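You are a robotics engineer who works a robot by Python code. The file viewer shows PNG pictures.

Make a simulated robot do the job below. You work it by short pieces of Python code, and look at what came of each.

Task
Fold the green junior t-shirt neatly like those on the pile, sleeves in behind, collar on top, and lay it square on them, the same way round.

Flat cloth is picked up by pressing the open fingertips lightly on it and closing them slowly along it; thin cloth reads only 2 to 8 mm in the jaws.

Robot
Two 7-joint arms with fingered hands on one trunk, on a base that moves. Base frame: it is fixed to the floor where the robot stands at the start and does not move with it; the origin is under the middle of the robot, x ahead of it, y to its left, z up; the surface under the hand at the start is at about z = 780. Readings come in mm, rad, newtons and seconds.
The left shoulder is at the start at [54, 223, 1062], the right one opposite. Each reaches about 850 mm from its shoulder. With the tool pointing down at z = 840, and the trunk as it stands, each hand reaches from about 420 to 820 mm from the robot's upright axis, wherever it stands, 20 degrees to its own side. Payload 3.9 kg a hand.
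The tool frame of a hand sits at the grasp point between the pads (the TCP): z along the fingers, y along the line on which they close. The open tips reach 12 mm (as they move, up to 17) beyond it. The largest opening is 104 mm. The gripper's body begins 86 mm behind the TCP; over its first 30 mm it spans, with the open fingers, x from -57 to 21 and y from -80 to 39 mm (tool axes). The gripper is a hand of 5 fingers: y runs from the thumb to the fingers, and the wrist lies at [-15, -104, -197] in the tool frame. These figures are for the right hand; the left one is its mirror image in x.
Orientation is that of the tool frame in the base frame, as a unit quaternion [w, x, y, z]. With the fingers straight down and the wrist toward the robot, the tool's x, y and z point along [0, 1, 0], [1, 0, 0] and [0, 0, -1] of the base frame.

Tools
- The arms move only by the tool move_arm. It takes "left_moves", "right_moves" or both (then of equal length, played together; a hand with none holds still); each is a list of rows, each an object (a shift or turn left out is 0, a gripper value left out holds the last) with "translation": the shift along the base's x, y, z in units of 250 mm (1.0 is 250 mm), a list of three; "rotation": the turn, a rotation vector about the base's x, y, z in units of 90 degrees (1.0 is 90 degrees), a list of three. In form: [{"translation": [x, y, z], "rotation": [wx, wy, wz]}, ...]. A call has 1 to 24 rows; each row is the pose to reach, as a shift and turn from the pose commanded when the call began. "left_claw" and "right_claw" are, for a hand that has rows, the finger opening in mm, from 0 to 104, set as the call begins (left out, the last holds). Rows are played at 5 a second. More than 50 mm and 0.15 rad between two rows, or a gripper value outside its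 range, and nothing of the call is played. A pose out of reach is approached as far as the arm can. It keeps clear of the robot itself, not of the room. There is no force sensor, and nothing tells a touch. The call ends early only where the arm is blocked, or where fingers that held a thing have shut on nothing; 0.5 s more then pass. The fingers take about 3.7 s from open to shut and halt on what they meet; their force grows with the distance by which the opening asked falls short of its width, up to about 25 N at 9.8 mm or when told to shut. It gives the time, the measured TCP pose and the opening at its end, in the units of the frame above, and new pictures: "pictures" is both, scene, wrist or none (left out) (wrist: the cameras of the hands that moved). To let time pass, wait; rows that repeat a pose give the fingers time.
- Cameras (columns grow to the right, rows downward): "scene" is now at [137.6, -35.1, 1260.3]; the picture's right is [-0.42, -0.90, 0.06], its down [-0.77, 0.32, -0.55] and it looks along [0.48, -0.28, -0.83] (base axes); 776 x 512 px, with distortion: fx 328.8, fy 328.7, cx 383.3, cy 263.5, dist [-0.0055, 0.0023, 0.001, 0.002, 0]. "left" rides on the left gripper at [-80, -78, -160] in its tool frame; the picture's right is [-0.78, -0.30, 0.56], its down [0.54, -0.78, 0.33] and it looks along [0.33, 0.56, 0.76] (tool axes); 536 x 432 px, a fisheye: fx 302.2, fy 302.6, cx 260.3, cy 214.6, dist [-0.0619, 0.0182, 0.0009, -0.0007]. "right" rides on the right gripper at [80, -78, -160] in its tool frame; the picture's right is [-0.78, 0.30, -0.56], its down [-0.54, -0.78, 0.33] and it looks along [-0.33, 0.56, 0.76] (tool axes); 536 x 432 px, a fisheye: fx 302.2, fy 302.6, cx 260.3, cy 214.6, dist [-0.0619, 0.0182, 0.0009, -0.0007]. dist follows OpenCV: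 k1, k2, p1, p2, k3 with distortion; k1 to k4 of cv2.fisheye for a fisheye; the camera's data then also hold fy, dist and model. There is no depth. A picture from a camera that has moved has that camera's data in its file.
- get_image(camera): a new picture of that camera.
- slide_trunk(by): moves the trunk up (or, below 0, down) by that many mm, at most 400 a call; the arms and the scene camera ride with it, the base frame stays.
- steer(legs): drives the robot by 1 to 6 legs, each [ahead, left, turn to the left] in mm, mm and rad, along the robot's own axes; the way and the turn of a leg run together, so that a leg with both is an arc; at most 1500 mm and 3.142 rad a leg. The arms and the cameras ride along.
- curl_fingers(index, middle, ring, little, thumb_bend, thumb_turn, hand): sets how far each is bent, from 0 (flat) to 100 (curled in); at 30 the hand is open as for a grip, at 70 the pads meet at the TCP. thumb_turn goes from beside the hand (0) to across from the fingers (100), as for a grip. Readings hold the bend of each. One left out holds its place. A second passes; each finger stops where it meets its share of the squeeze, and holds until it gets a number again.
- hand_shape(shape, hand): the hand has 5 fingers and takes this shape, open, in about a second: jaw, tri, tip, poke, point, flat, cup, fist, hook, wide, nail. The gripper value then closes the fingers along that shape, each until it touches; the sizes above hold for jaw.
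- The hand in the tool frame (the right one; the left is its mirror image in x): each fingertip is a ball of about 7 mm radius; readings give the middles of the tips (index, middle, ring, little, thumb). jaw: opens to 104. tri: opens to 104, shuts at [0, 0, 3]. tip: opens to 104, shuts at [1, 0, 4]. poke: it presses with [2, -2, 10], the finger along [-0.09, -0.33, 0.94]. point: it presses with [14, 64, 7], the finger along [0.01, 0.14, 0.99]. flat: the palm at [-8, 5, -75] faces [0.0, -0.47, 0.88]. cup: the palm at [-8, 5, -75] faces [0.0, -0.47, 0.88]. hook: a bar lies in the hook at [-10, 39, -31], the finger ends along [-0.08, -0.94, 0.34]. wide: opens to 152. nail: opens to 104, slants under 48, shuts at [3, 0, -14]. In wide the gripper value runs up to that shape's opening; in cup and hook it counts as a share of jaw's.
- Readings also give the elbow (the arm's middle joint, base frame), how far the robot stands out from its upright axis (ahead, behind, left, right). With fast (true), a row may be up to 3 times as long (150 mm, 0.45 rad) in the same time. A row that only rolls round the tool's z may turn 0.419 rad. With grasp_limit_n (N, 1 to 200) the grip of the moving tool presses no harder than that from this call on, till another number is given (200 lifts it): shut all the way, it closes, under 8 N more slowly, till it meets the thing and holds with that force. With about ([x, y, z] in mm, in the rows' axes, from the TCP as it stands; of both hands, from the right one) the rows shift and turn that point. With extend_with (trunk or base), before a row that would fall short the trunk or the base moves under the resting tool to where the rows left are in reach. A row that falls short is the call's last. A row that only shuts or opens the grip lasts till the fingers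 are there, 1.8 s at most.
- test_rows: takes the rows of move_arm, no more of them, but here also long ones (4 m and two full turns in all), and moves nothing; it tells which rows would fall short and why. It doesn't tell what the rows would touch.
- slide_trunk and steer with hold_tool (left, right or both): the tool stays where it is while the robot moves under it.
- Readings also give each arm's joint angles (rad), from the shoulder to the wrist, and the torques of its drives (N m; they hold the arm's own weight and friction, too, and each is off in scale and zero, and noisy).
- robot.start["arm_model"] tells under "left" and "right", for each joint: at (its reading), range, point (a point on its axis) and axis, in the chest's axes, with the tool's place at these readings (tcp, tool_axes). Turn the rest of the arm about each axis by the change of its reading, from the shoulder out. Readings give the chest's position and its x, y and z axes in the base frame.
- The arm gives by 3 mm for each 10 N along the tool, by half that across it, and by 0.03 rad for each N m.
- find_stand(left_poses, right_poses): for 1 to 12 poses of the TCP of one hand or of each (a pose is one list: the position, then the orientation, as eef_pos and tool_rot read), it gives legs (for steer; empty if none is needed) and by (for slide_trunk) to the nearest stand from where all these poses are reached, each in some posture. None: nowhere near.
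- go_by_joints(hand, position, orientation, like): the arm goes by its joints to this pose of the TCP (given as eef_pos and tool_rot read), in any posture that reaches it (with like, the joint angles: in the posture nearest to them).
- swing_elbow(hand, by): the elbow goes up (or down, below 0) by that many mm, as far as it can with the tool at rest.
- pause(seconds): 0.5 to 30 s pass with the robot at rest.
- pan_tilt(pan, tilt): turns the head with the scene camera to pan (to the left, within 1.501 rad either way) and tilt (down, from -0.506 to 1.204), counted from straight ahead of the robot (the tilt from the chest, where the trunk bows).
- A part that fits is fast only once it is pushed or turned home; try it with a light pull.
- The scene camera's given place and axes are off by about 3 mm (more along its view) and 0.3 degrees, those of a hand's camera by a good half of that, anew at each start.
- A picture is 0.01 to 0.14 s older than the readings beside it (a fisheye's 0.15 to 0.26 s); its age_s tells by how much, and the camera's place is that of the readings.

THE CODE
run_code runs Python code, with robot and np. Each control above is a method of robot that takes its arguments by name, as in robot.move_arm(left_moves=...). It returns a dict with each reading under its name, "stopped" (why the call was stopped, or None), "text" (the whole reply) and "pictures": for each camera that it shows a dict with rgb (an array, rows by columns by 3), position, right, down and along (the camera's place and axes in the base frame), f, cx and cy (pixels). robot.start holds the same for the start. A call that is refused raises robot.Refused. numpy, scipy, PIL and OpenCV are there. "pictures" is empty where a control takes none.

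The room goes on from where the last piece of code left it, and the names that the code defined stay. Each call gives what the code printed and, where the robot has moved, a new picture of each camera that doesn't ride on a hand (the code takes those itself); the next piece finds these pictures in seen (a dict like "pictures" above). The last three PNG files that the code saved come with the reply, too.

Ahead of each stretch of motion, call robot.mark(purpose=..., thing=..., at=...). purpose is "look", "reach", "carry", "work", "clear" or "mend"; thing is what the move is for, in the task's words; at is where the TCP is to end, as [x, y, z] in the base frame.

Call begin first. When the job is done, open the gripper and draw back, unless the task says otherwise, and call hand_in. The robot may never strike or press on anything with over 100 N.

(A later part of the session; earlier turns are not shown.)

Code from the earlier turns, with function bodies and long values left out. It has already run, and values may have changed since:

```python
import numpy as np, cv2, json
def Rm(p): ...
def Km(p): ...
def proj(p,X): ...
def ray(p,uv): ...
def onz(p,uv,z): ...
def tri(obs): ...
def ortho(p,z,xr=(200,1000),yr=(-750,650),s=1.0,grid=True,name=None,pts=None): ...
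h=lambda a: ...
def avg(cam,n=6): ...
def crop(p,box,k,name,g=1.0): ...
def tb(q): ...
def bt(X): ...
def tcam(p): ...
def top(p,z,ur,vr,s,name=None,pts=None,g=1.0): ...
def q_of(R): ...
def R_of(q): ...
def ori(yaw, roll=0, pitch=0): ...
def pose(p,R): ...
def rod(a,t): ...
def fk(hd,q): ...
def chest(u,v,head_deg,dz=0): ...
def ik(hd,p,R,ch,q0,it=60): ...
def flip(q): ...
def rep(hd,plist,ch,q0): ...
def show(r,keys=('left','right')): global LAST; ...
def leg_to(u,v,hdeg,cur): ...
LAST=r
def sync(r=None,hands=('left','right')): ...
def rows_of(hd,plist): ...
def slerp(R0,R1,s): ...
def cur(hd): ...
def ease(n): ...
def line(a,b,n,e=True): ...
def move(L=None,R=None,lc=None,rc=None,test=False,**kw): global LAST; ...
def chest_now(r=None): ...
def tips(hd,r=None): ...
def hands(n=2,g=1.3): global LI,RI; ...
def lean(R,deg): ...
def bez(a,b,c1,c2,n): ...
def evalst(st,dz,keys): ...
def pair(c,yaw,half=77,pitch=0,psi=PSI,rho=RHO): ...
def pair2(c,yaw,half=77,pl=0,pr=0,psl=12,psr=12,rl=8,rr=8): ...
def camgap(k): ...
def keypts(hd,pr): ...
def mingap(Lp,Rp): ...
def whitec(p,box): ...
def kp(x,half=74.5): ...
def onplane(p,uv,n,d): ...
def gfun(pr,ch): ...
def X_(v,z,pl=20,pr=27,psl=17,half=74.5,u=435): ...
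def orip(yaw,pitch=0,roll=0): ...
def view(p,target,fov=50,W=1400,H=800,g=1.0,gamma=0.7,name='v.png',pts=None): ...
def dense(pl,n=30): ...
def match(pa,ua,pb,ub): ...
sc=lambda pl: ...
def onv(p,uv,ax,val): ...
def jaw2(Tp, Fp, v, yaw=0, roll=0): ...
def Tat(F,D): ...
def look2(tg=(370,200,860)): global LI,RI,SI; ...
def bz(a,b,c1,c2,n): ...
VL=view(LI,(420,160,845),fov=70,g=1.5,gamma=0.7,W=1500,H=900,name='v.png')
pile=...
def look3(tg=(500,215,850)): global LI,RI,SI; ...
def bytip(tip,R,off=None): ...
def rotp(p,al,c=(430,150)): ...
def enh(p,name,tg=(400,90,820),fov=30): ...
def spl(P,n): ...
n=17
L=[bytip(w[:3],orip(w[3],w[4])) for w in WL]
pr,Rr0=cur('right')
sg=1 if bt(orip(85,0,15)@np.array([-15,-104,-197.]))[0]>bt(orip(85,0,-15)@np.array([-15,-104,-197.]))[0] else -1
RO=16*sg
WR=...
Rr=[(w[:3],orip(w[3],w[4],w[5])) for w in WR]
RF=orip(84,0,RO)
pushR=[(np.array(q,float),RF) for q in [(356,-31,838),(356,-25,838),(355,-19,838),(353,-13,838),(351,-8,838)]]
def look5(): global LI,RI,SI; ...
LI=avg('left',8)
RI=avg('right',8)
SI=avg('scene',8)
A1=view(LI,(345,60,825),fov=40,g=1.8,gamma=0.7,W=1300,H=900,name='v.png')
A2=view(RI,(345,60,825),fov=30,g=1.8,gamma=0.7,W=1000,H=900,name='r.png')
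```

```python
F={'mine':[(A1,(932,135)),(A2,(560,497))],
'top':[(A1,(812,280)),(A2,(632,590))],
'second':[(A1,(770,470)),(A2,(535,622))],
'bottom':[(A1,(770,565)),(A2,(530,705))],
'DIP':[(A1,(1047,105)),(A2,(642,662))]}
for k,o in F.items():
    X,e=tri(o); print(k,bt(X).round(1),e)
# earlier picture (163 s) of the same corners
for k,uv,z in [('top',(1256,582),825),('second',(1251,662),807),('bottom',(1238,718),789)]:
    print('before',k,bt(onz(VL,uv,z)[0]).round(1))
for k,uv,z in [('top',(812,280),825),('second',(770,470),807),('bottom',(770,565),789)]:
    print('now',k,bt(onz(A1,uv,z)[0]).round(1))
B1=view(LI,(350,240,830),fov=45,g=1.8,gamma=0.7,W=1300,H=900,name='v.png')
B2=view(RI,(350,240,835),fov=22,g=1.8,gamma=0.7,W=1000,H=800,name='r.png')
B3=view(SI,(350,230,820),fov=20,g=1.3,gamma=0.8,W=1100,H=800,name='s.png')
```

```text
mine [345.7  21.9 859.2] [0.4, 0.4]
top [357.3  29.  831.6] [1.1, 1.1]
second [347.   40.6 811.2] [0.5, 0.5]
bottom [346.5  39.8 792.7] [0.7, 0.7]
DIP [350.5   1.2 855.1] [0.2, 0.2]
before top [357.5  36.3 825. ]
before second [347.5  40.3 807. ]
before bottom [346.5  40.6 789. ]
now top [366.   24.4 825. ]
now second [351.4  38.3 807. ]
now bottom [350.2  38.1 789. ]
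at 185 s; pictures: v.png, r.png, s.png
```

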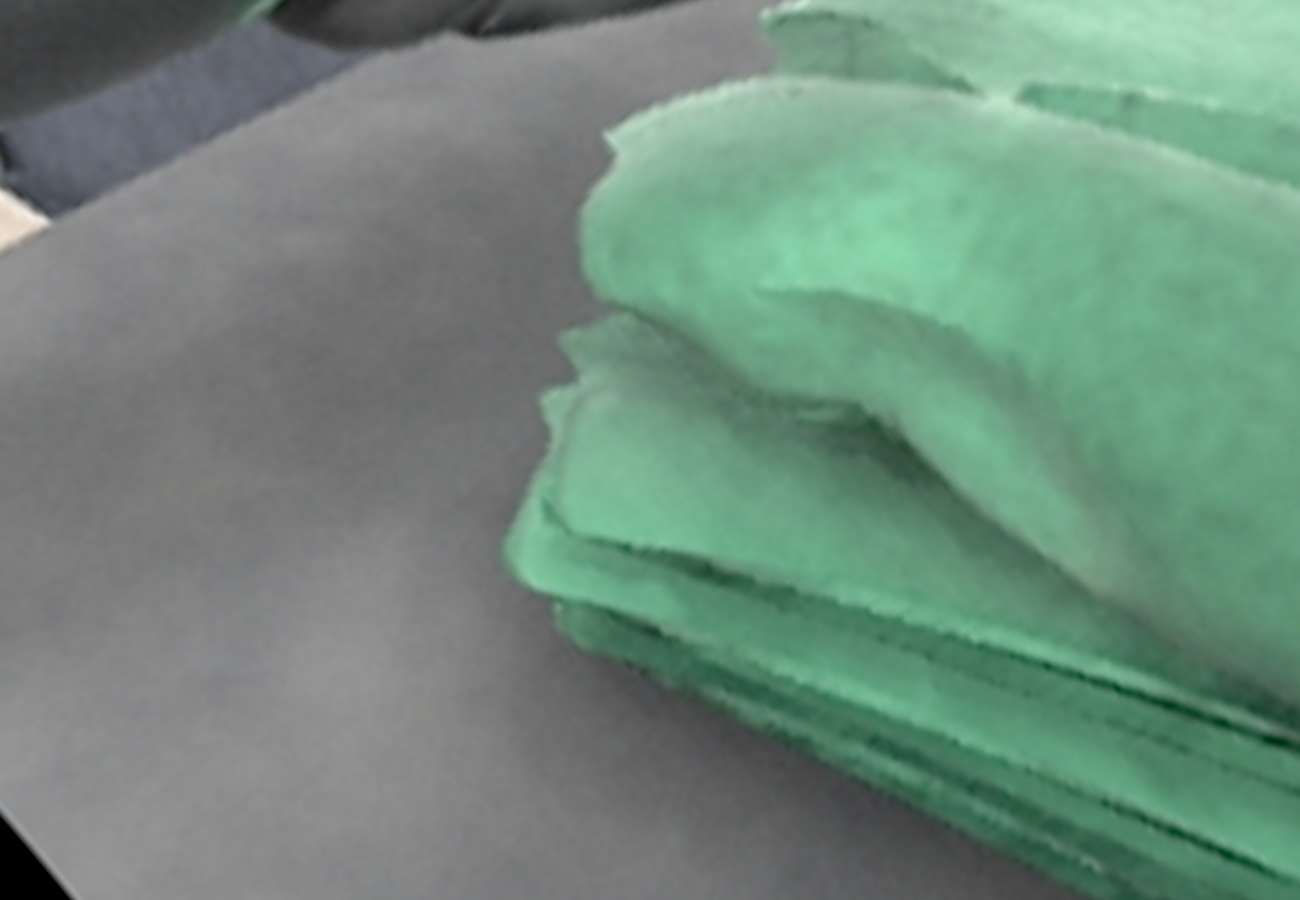

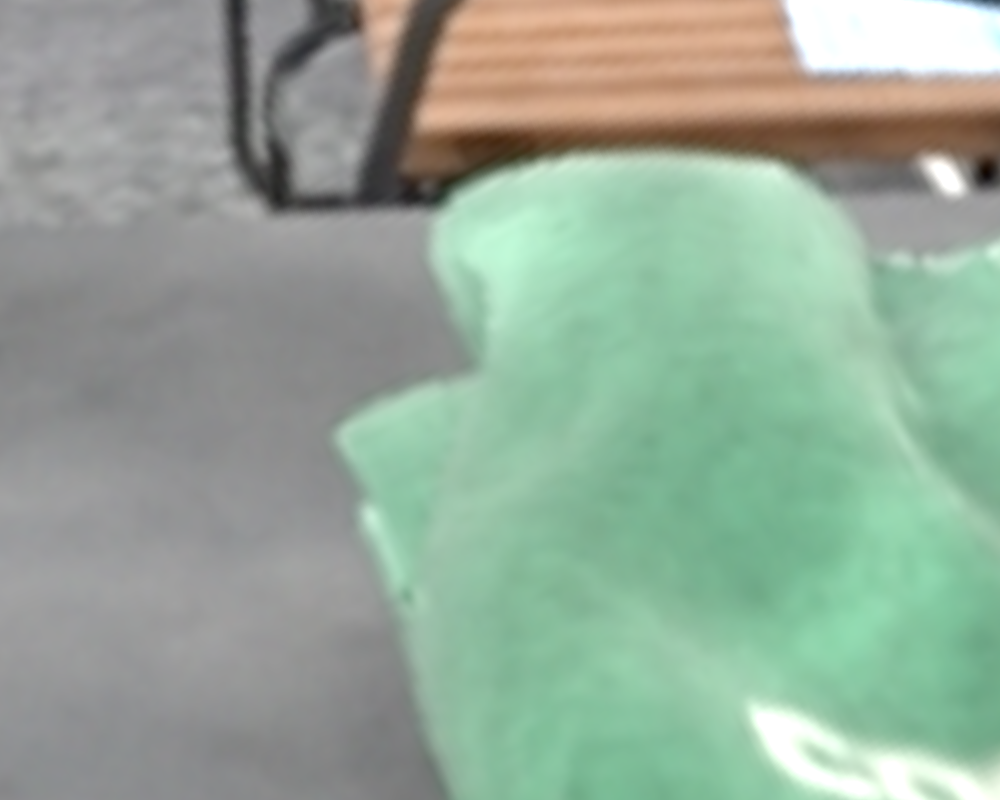

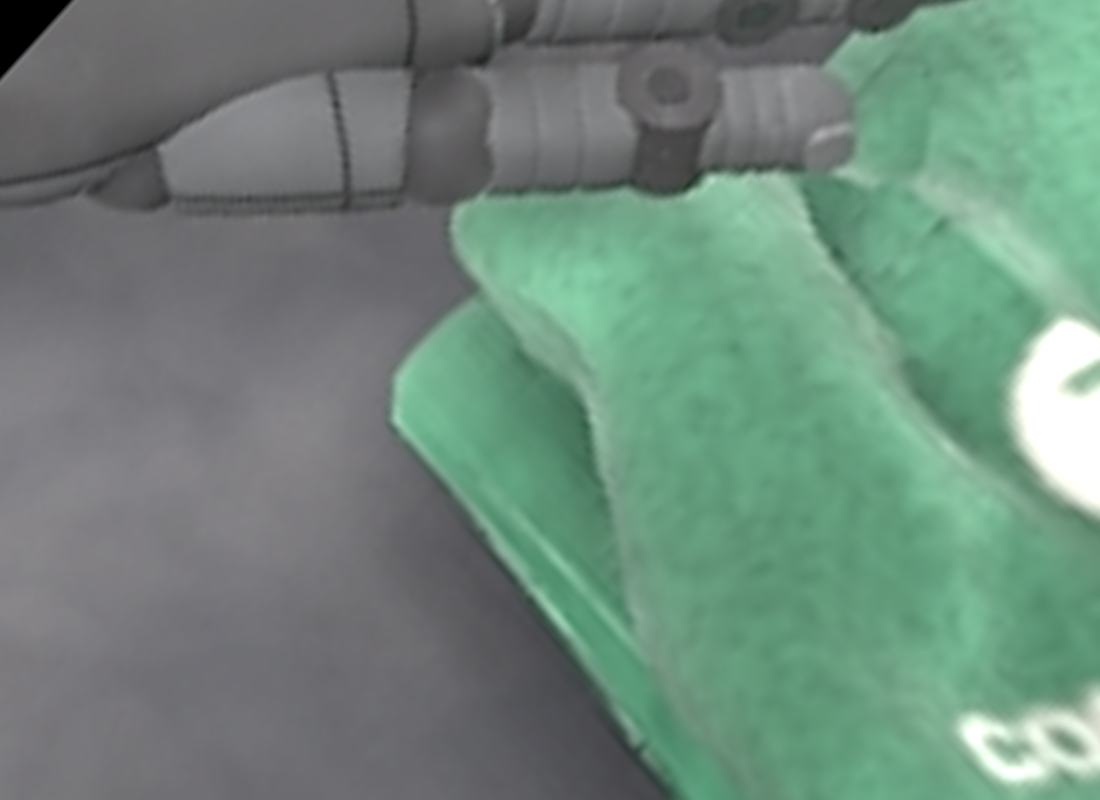

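```python
J104=np.array([[6,59,3],[-11,59,4],[-28,60,0],[-43,57,-19],[0,-60,2.]])
RF2=orip(86,4,RO)
a=cur('right'); b=bytip((372,17,829),RF2,J104[1])
print(a[0],b[0].round(1)); print(bt(J104@RF2.T+tb(b[0])).round(0))
Ropen=line(a,b,10)
pushR=[bytip(q,RF2,J104[1]) for q in [(372,20.5,829),(371,24,829),(368,27.5,829),(365,31,829),(362.5,34,829),(361,35.5,829)]]
r=move(R=Ropen+pushR,test=True)
if 'fall' not in r['text']:
    robot.mark(purpose="mend",thing="green junior t-shirt: nudge it square at the fold end",at=tb(pushR[-1][0]).tolist())
    move(R=Ropen,rc=104)
    print(tips('right').round(0))
    LI=avg('left',4);RI=avg('right',4)
    A1=view(LI,(345,60,825),fov=40,g=1.8,gamma=0.7,W=1300,H=900,name='v.png')
    A2=view(RI,(355,50,830),fov=40,g=1.8,gamma=0.7,W=1000,H=900,name='r.png')
```

```text
[357. -37. 839.] [358.4 -41.5 831.7]
[[ 356.   18.  835.]
 [ 372.   17.  829.]
 [ 389.   17.  828.]
 [ 409.   11.  842.]
 [ 354. -101.  826.]]
every row is in reach
right fingertips at the last pose, as now bent (base frame): [[332.0, 85.0, 832.0], [348.0, 87.0, 827.0], [365.0, 91.0, 825.0], [382.0, 95.0, 834.0], [347.0, 26.0, 827.0]]
t 187.5 stopped None
  right [358.5 -41.5 832.1] err [0.1 0.  0.4] [-0.003 -0.     0.003] w 103.2 tq [11.46, 2.06, 7.09, 1.48, -0.11, 0.81, 0.11]
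[[ 356.   17.  835.]
 [ 372.   17.  830.]
 [ 389.   16.  829.]
 [ 406.   10.  841.]
 [ 354. -100.  826.]]
at 187 s; pictures: scene, v.png, r.png
```

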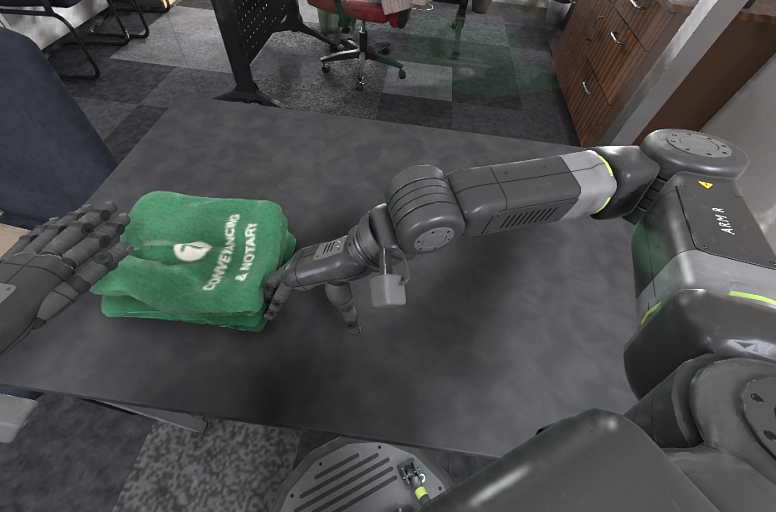

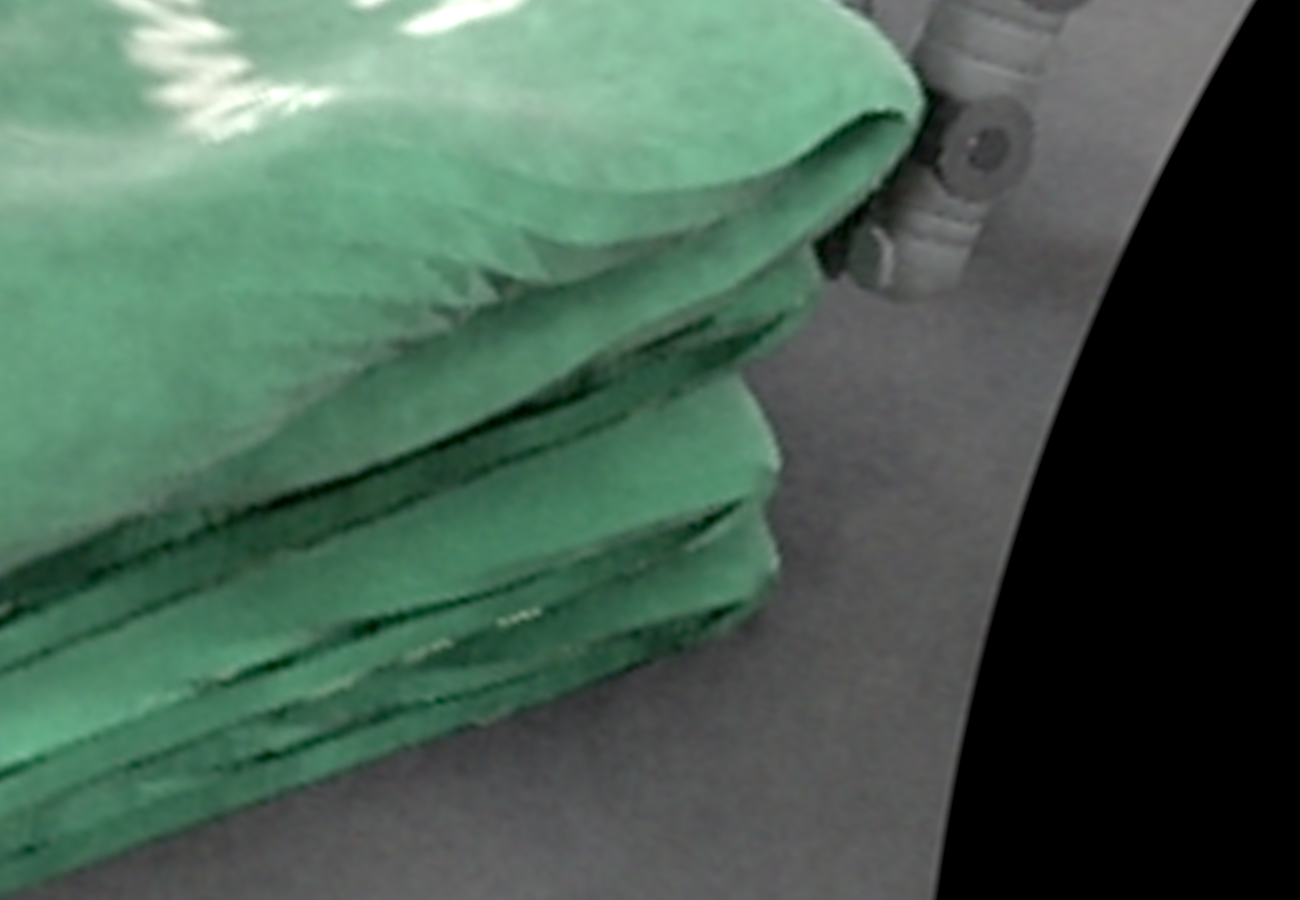

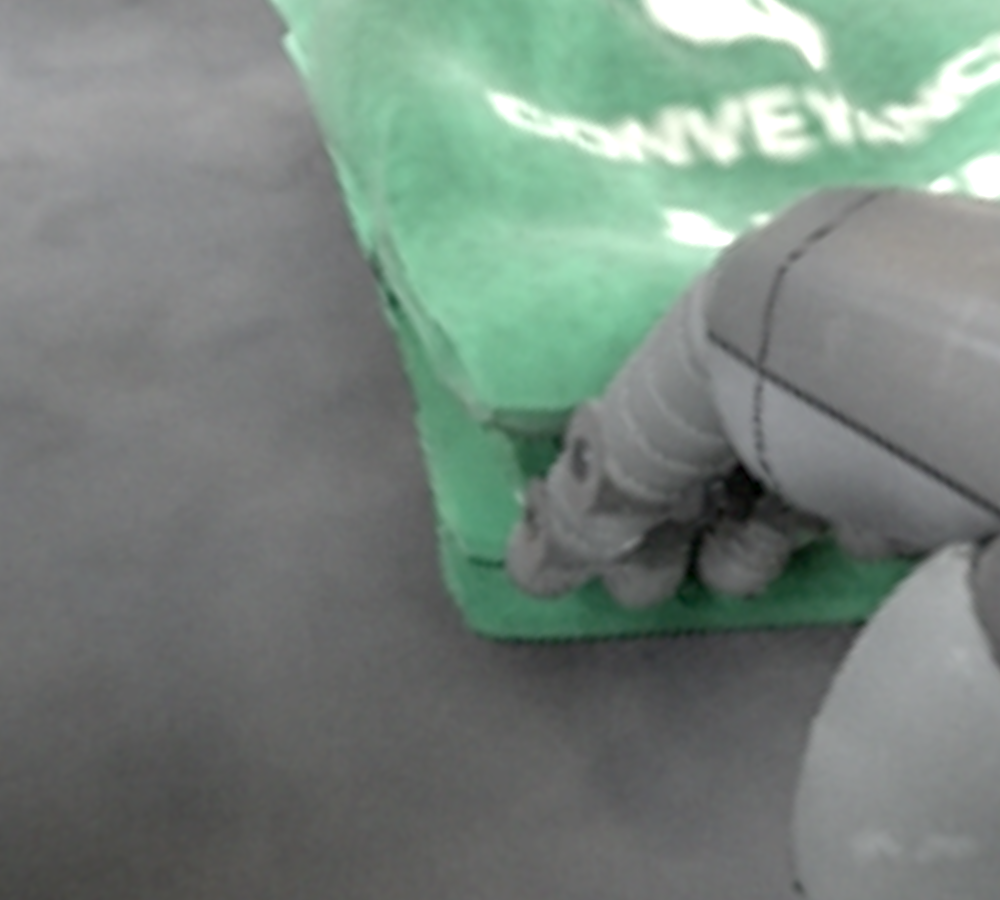

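```python
move(R=pushR)
print(tips('right').round(0),LAST['right_bend'])
LI=avg('left',4);RI=avg('right',4);SI=avg('scene',3)
A1=view(LI,(380,150,850),fov=80,g=1.5,name='v.png',H=800)
A2=view(RI,(370,70,845),fov=70,g=1.5,name='r.png',H=900)
_=top(SI,850,(280,590),(-20,330),3,'b.png',pts=np.array(pile)+[3,0,0],g=1.3)
```

```text
t 189.9 stopped None
  right [346.9 -22.9 831.8] err [-0.5  0.1  0.1] [-0.001 -0.001  0.003] w 102.9 tq [11.48, 1.68, 6.7, 0.98, -0.32, 0.82, 0.09]
[[345.  35. 834.]
 [361.  35. 831.]
 [377.  35. 828.]
 [395.  28. 840.]
 [342. -81. 825.]] [30.0, 30.0, 30.0, 33.0, 30.0, 97.0]
at 190 s; pictures: scene, v.png, r.png, b.png
```

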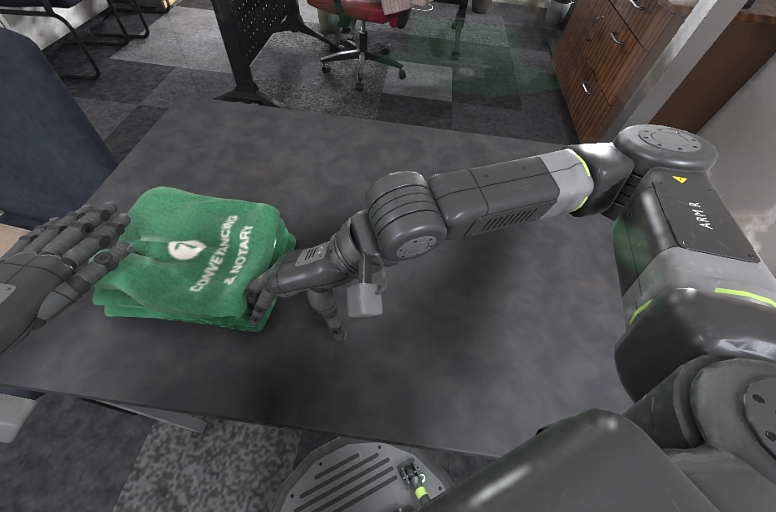

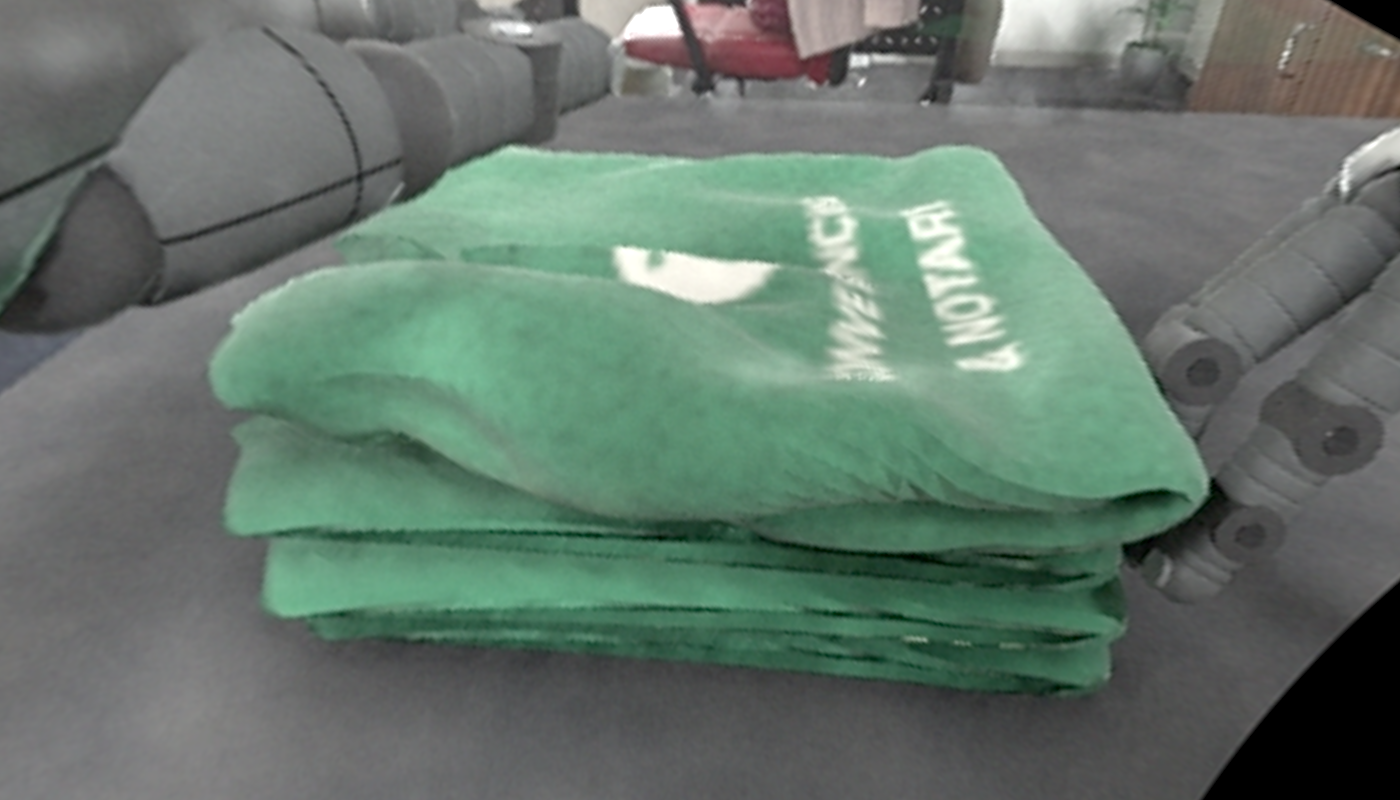

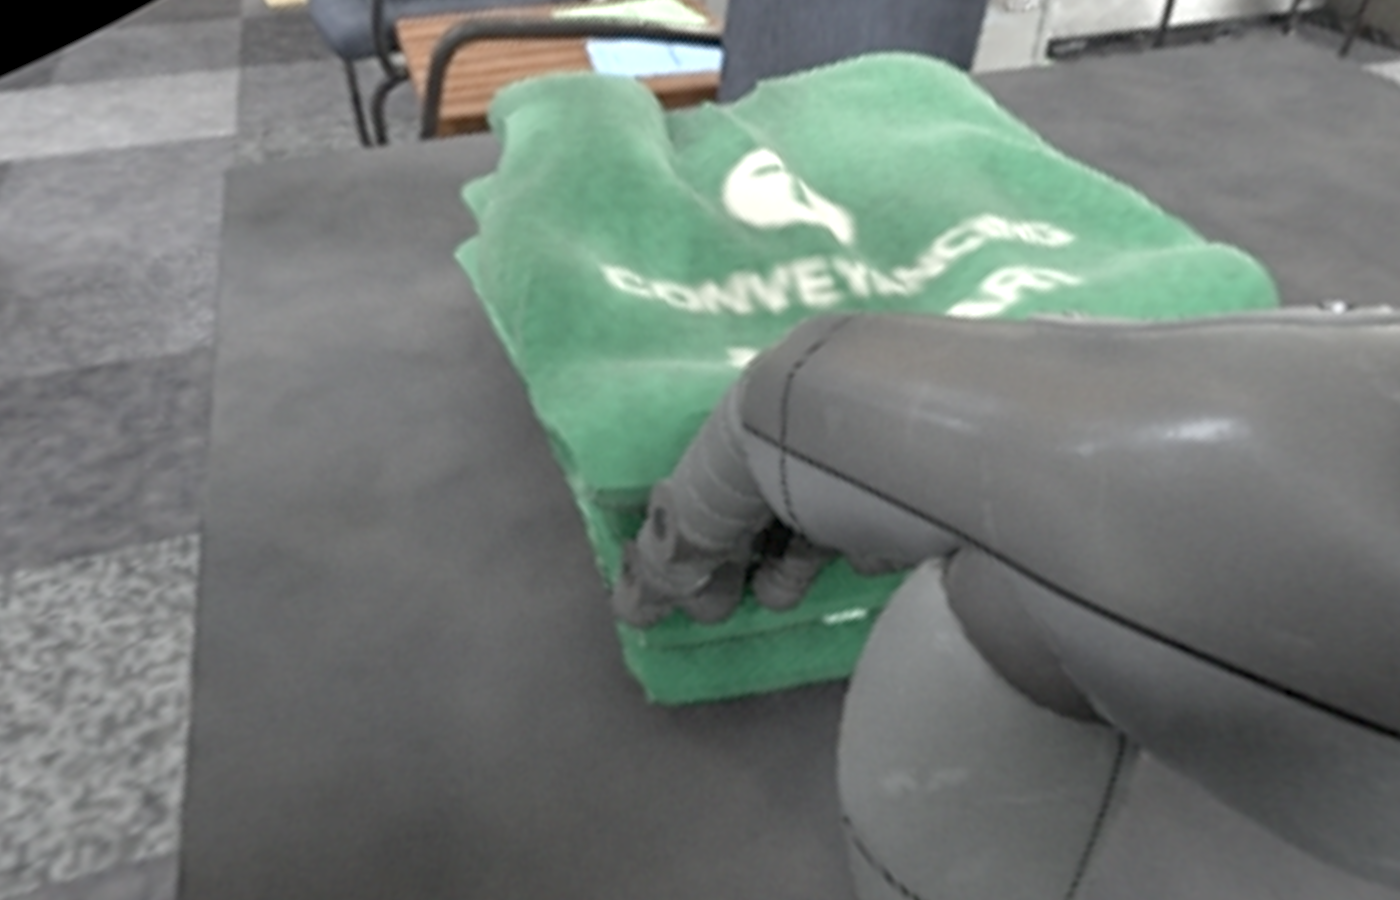

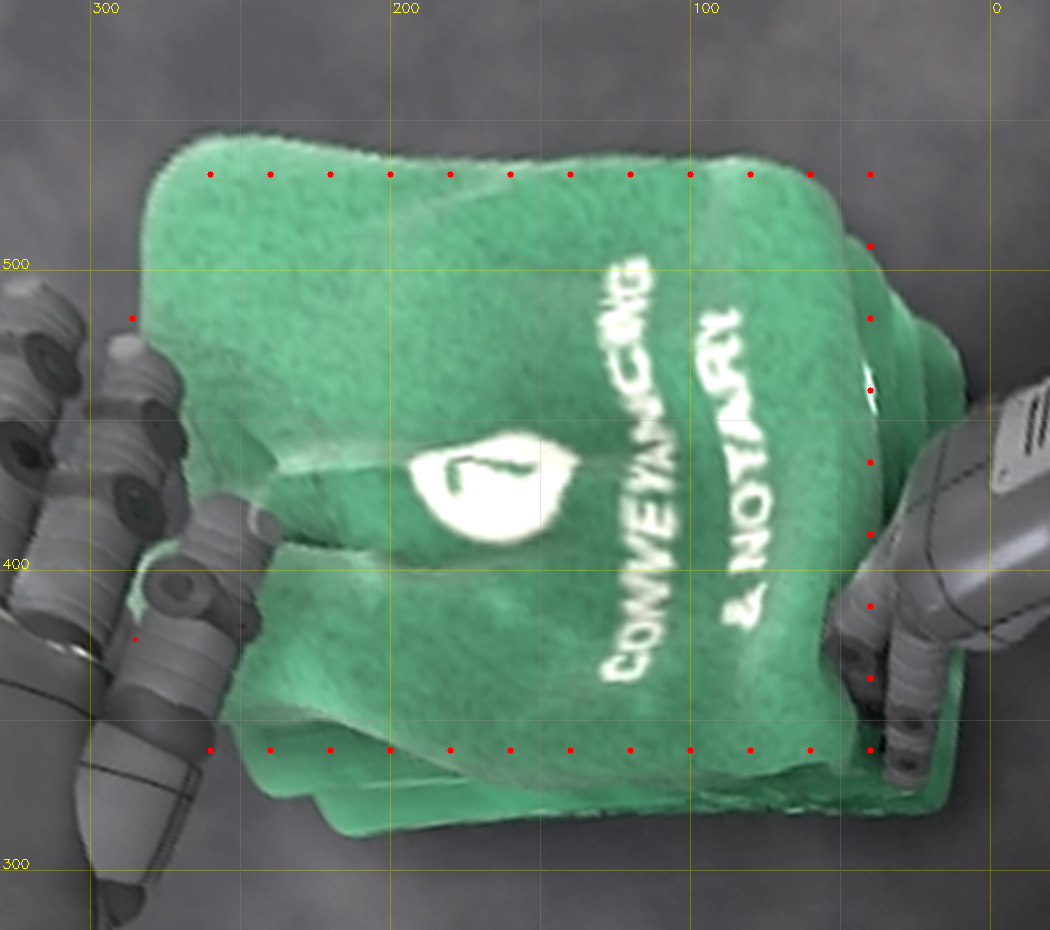

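```python
seqL=[(340,215,864,0),(341,218,856,0),(341,220,847,0),(340,222,839,0),(338,222,832,0.7),(335,222,825,1.6),(331,222,818,2.6),(327,222,812,3.6),(324,222,806,4.5),(322,222,801,5.2),(321,222,797,5.6),(321,222,795,5.8)]
L=[(np.array(w[:3],float),orip(w[3],27)) for w in seqL]
pr,_=cur('right')
WR=spl([(*pr,86,4,RO),(351,-40,833,86,3,RO),(385,-62,860,86,1,RO*0.9),(450,-85,920,86,0,RO*0.4),(510,-100,970,86,0,0)],len(L))
Rr=[(w[:3],orip(w[3],w[4],w[5])) for w in WR]
print(WR.round(0))
r=move(L=L,R=Rr,test=True)
if 'fall' not in r['text']:
    robot.mark(purpose="mend",thing="green junior t-shirt: smooth the near shoulder flat",at=tb(L[-1][0]).tolist())
    move(L=L,R=Rr)
    print(tips('left').round(0))
    def look6(tg=(400,160,850)):
        global LI,RI,SI
        RI=avg('right',3); view(RI,(432,150,845),fov=48,g=1.3,gamma=0.8,W=1200,H=900,name='r.png')
        LI=avg('left',3); view(LI,tg,fov=80,g=1.5,name='v.png',H=700)
        SI=avg('scene',3); top(SI,850,(280,590),(-20,330),3,'b.png',pts=np.array(pile)+[3,0,0],g=1.3)
    look6()
```

```text
[[ 349.  -35.  832.   86.    3.  -16.]
 [ 356.  -47.  836.   86.    2.  -16.]
 [ 369.  -56.  847.   86.    2.  -15.]
 [ 387.  -63.  862.   86.    1.  -14.]
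 [ 406.  -69.  879.   86.    0.  -12.]
 [ 423.  -76.  895.   86.    0.  -10.]
 [ 440.  -82.  911.   86.    0.   -8.]
 [ 457.  -87.  927.   86.   -0.   -5.]
 [ 474.  -92.  940.   86.   -0.   -4.]
 [ 488.  -95.  953.   86.   -0.   -2.]
 [ 501.  -98.  963.   86.   -0.   -1.]
 [ 510. -100.  970.   86.    0.   -0.]]
every row is in reach
left fingertips at the last pose, as now bent (base frame): [[336.0, 302.0, 856.0], [340.0, 326.0, 861.0], [324.0, 345.0, 861.0], [293.0, 358.0, 863.0], [304.0, 260.0, 861.0]]
right fingertips at the last pose, as now bent (base frame): [[504.0, 74.0, 967.0], [521.0, 78.0, 967.0], [537.0, 80.0, 970.0], [552.0, 77.0, 987.0], [528.0, -41.0, 968.0]]
t 192.9 stopped None
  left [321.8 221.6 796.2] err [ 0.8 -0.4  1.2] [ 0.001 -0.005 -0.   ] w 0.0 tq [7.64, 7.23, 4.25, 2.56, -0.22, 0.2, -0.21]
  right [ 509.4 -100.2  969.9] err [-0.6 -0.2 -0.1] [-0.002  0.     0.001] w 103.6 tq [12.49, -0.93, 7.85, -1.19, -0.03, 0.69, 0.14]
[[398. 217. 866.]
 [405. 240. 863.]
 [394. 262. 862.]
 [367. 281. 864.]
 [354. 184. 865.]]
at 195 s; pictures: scene, r.png, v.png, b.png
```

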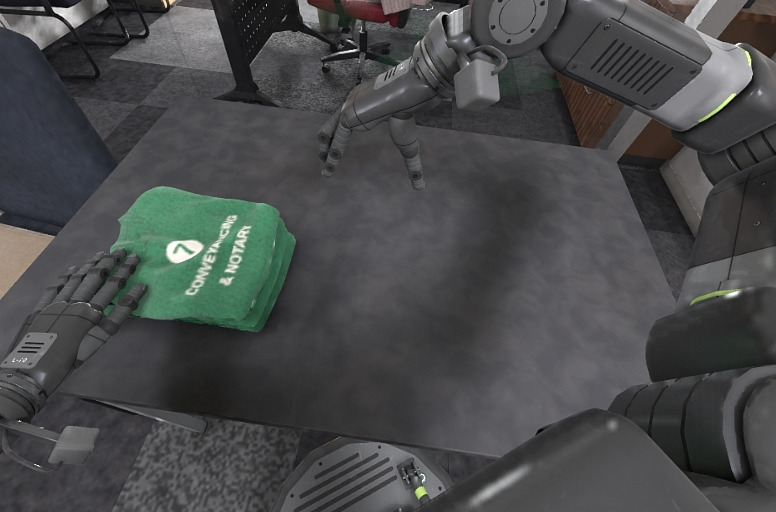

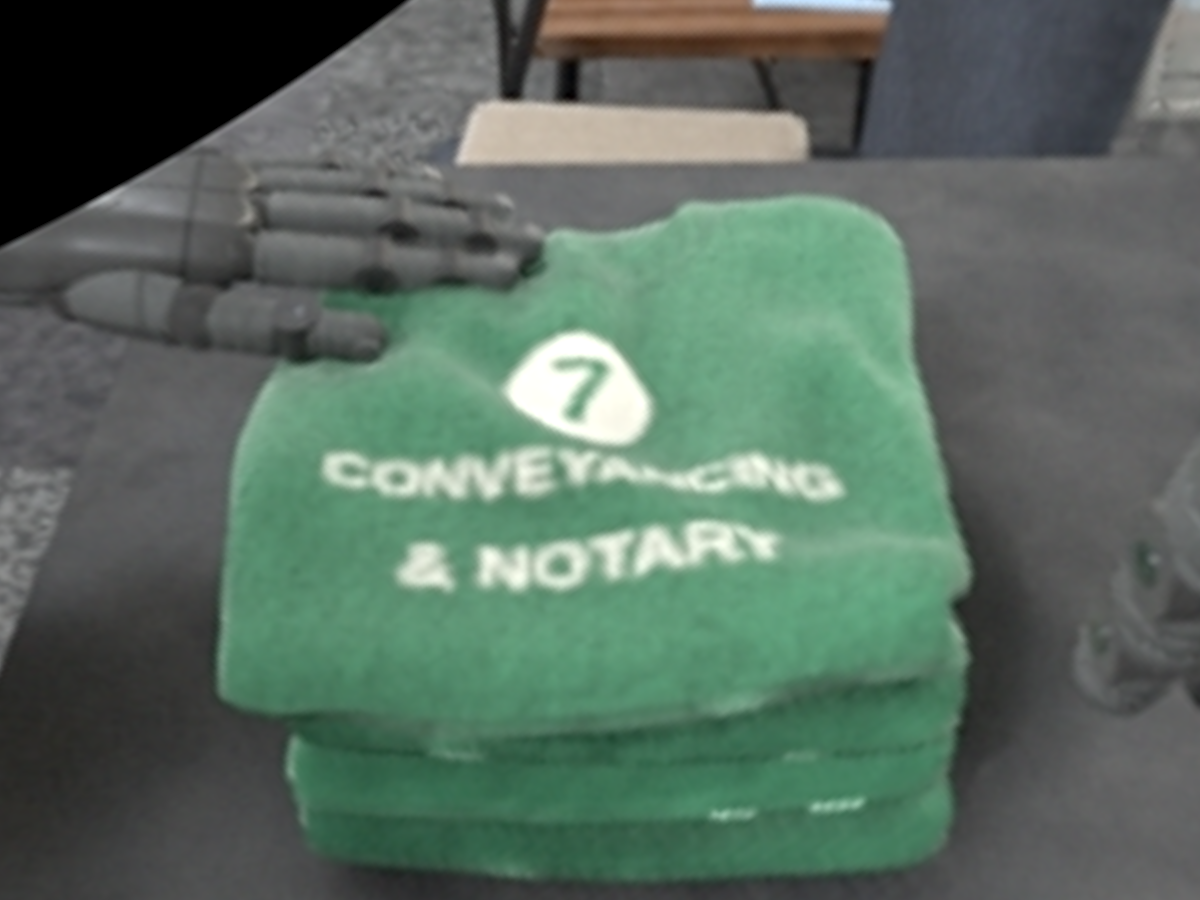

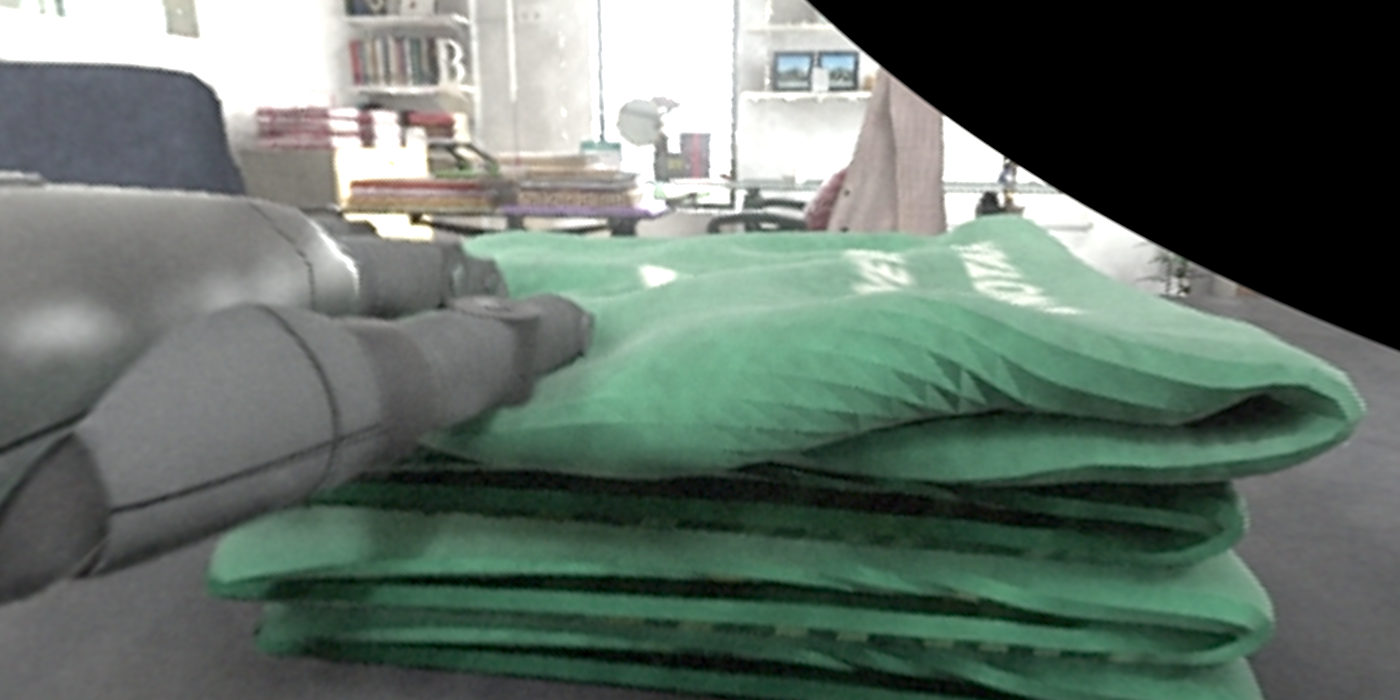

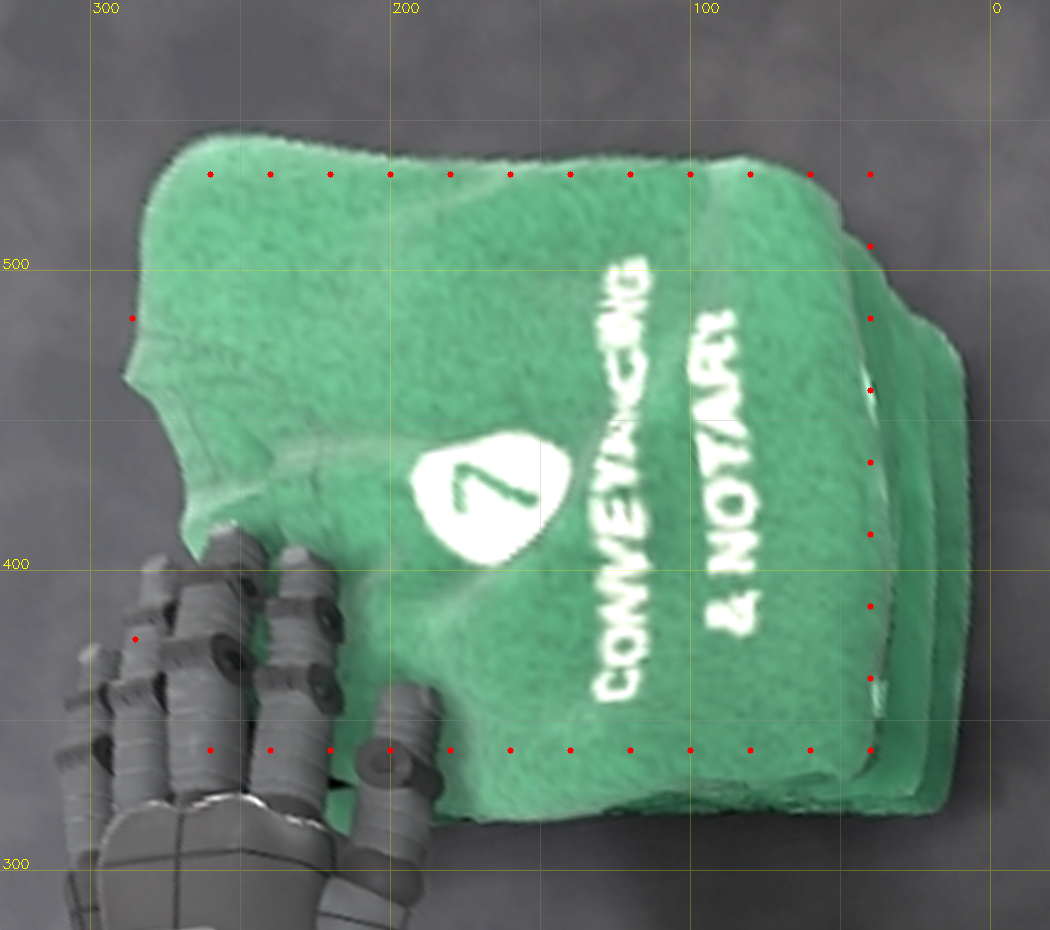

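```python
Rl=cur('left')[1]
L=[(np.array(q,float),Rl) for q in [(321,222,800),(321,222,808),(321,222,819),(321,223,832),(321,227,846),(321,233,858),(321,240,867),(321,246,872)]]
robot.mark(purpose="clear",thing="green junior t-shirt",at=tb(L[-1][0]).tolist())
move(L=L)
robot.get_image(camera='scene')
look6()
```

```text
t 197.5 stopped None
  left [320.7 246.1 872.2] err [-0.3  0.1  0.2] [ 0.003  0.003 -0.   ] w 0.0 tq [8.95, 6.47, 6.09, 1.81, -0.41, 0.74, -0.09]
at 197 s; pictures: scene, r.png, v.png, b.png
```

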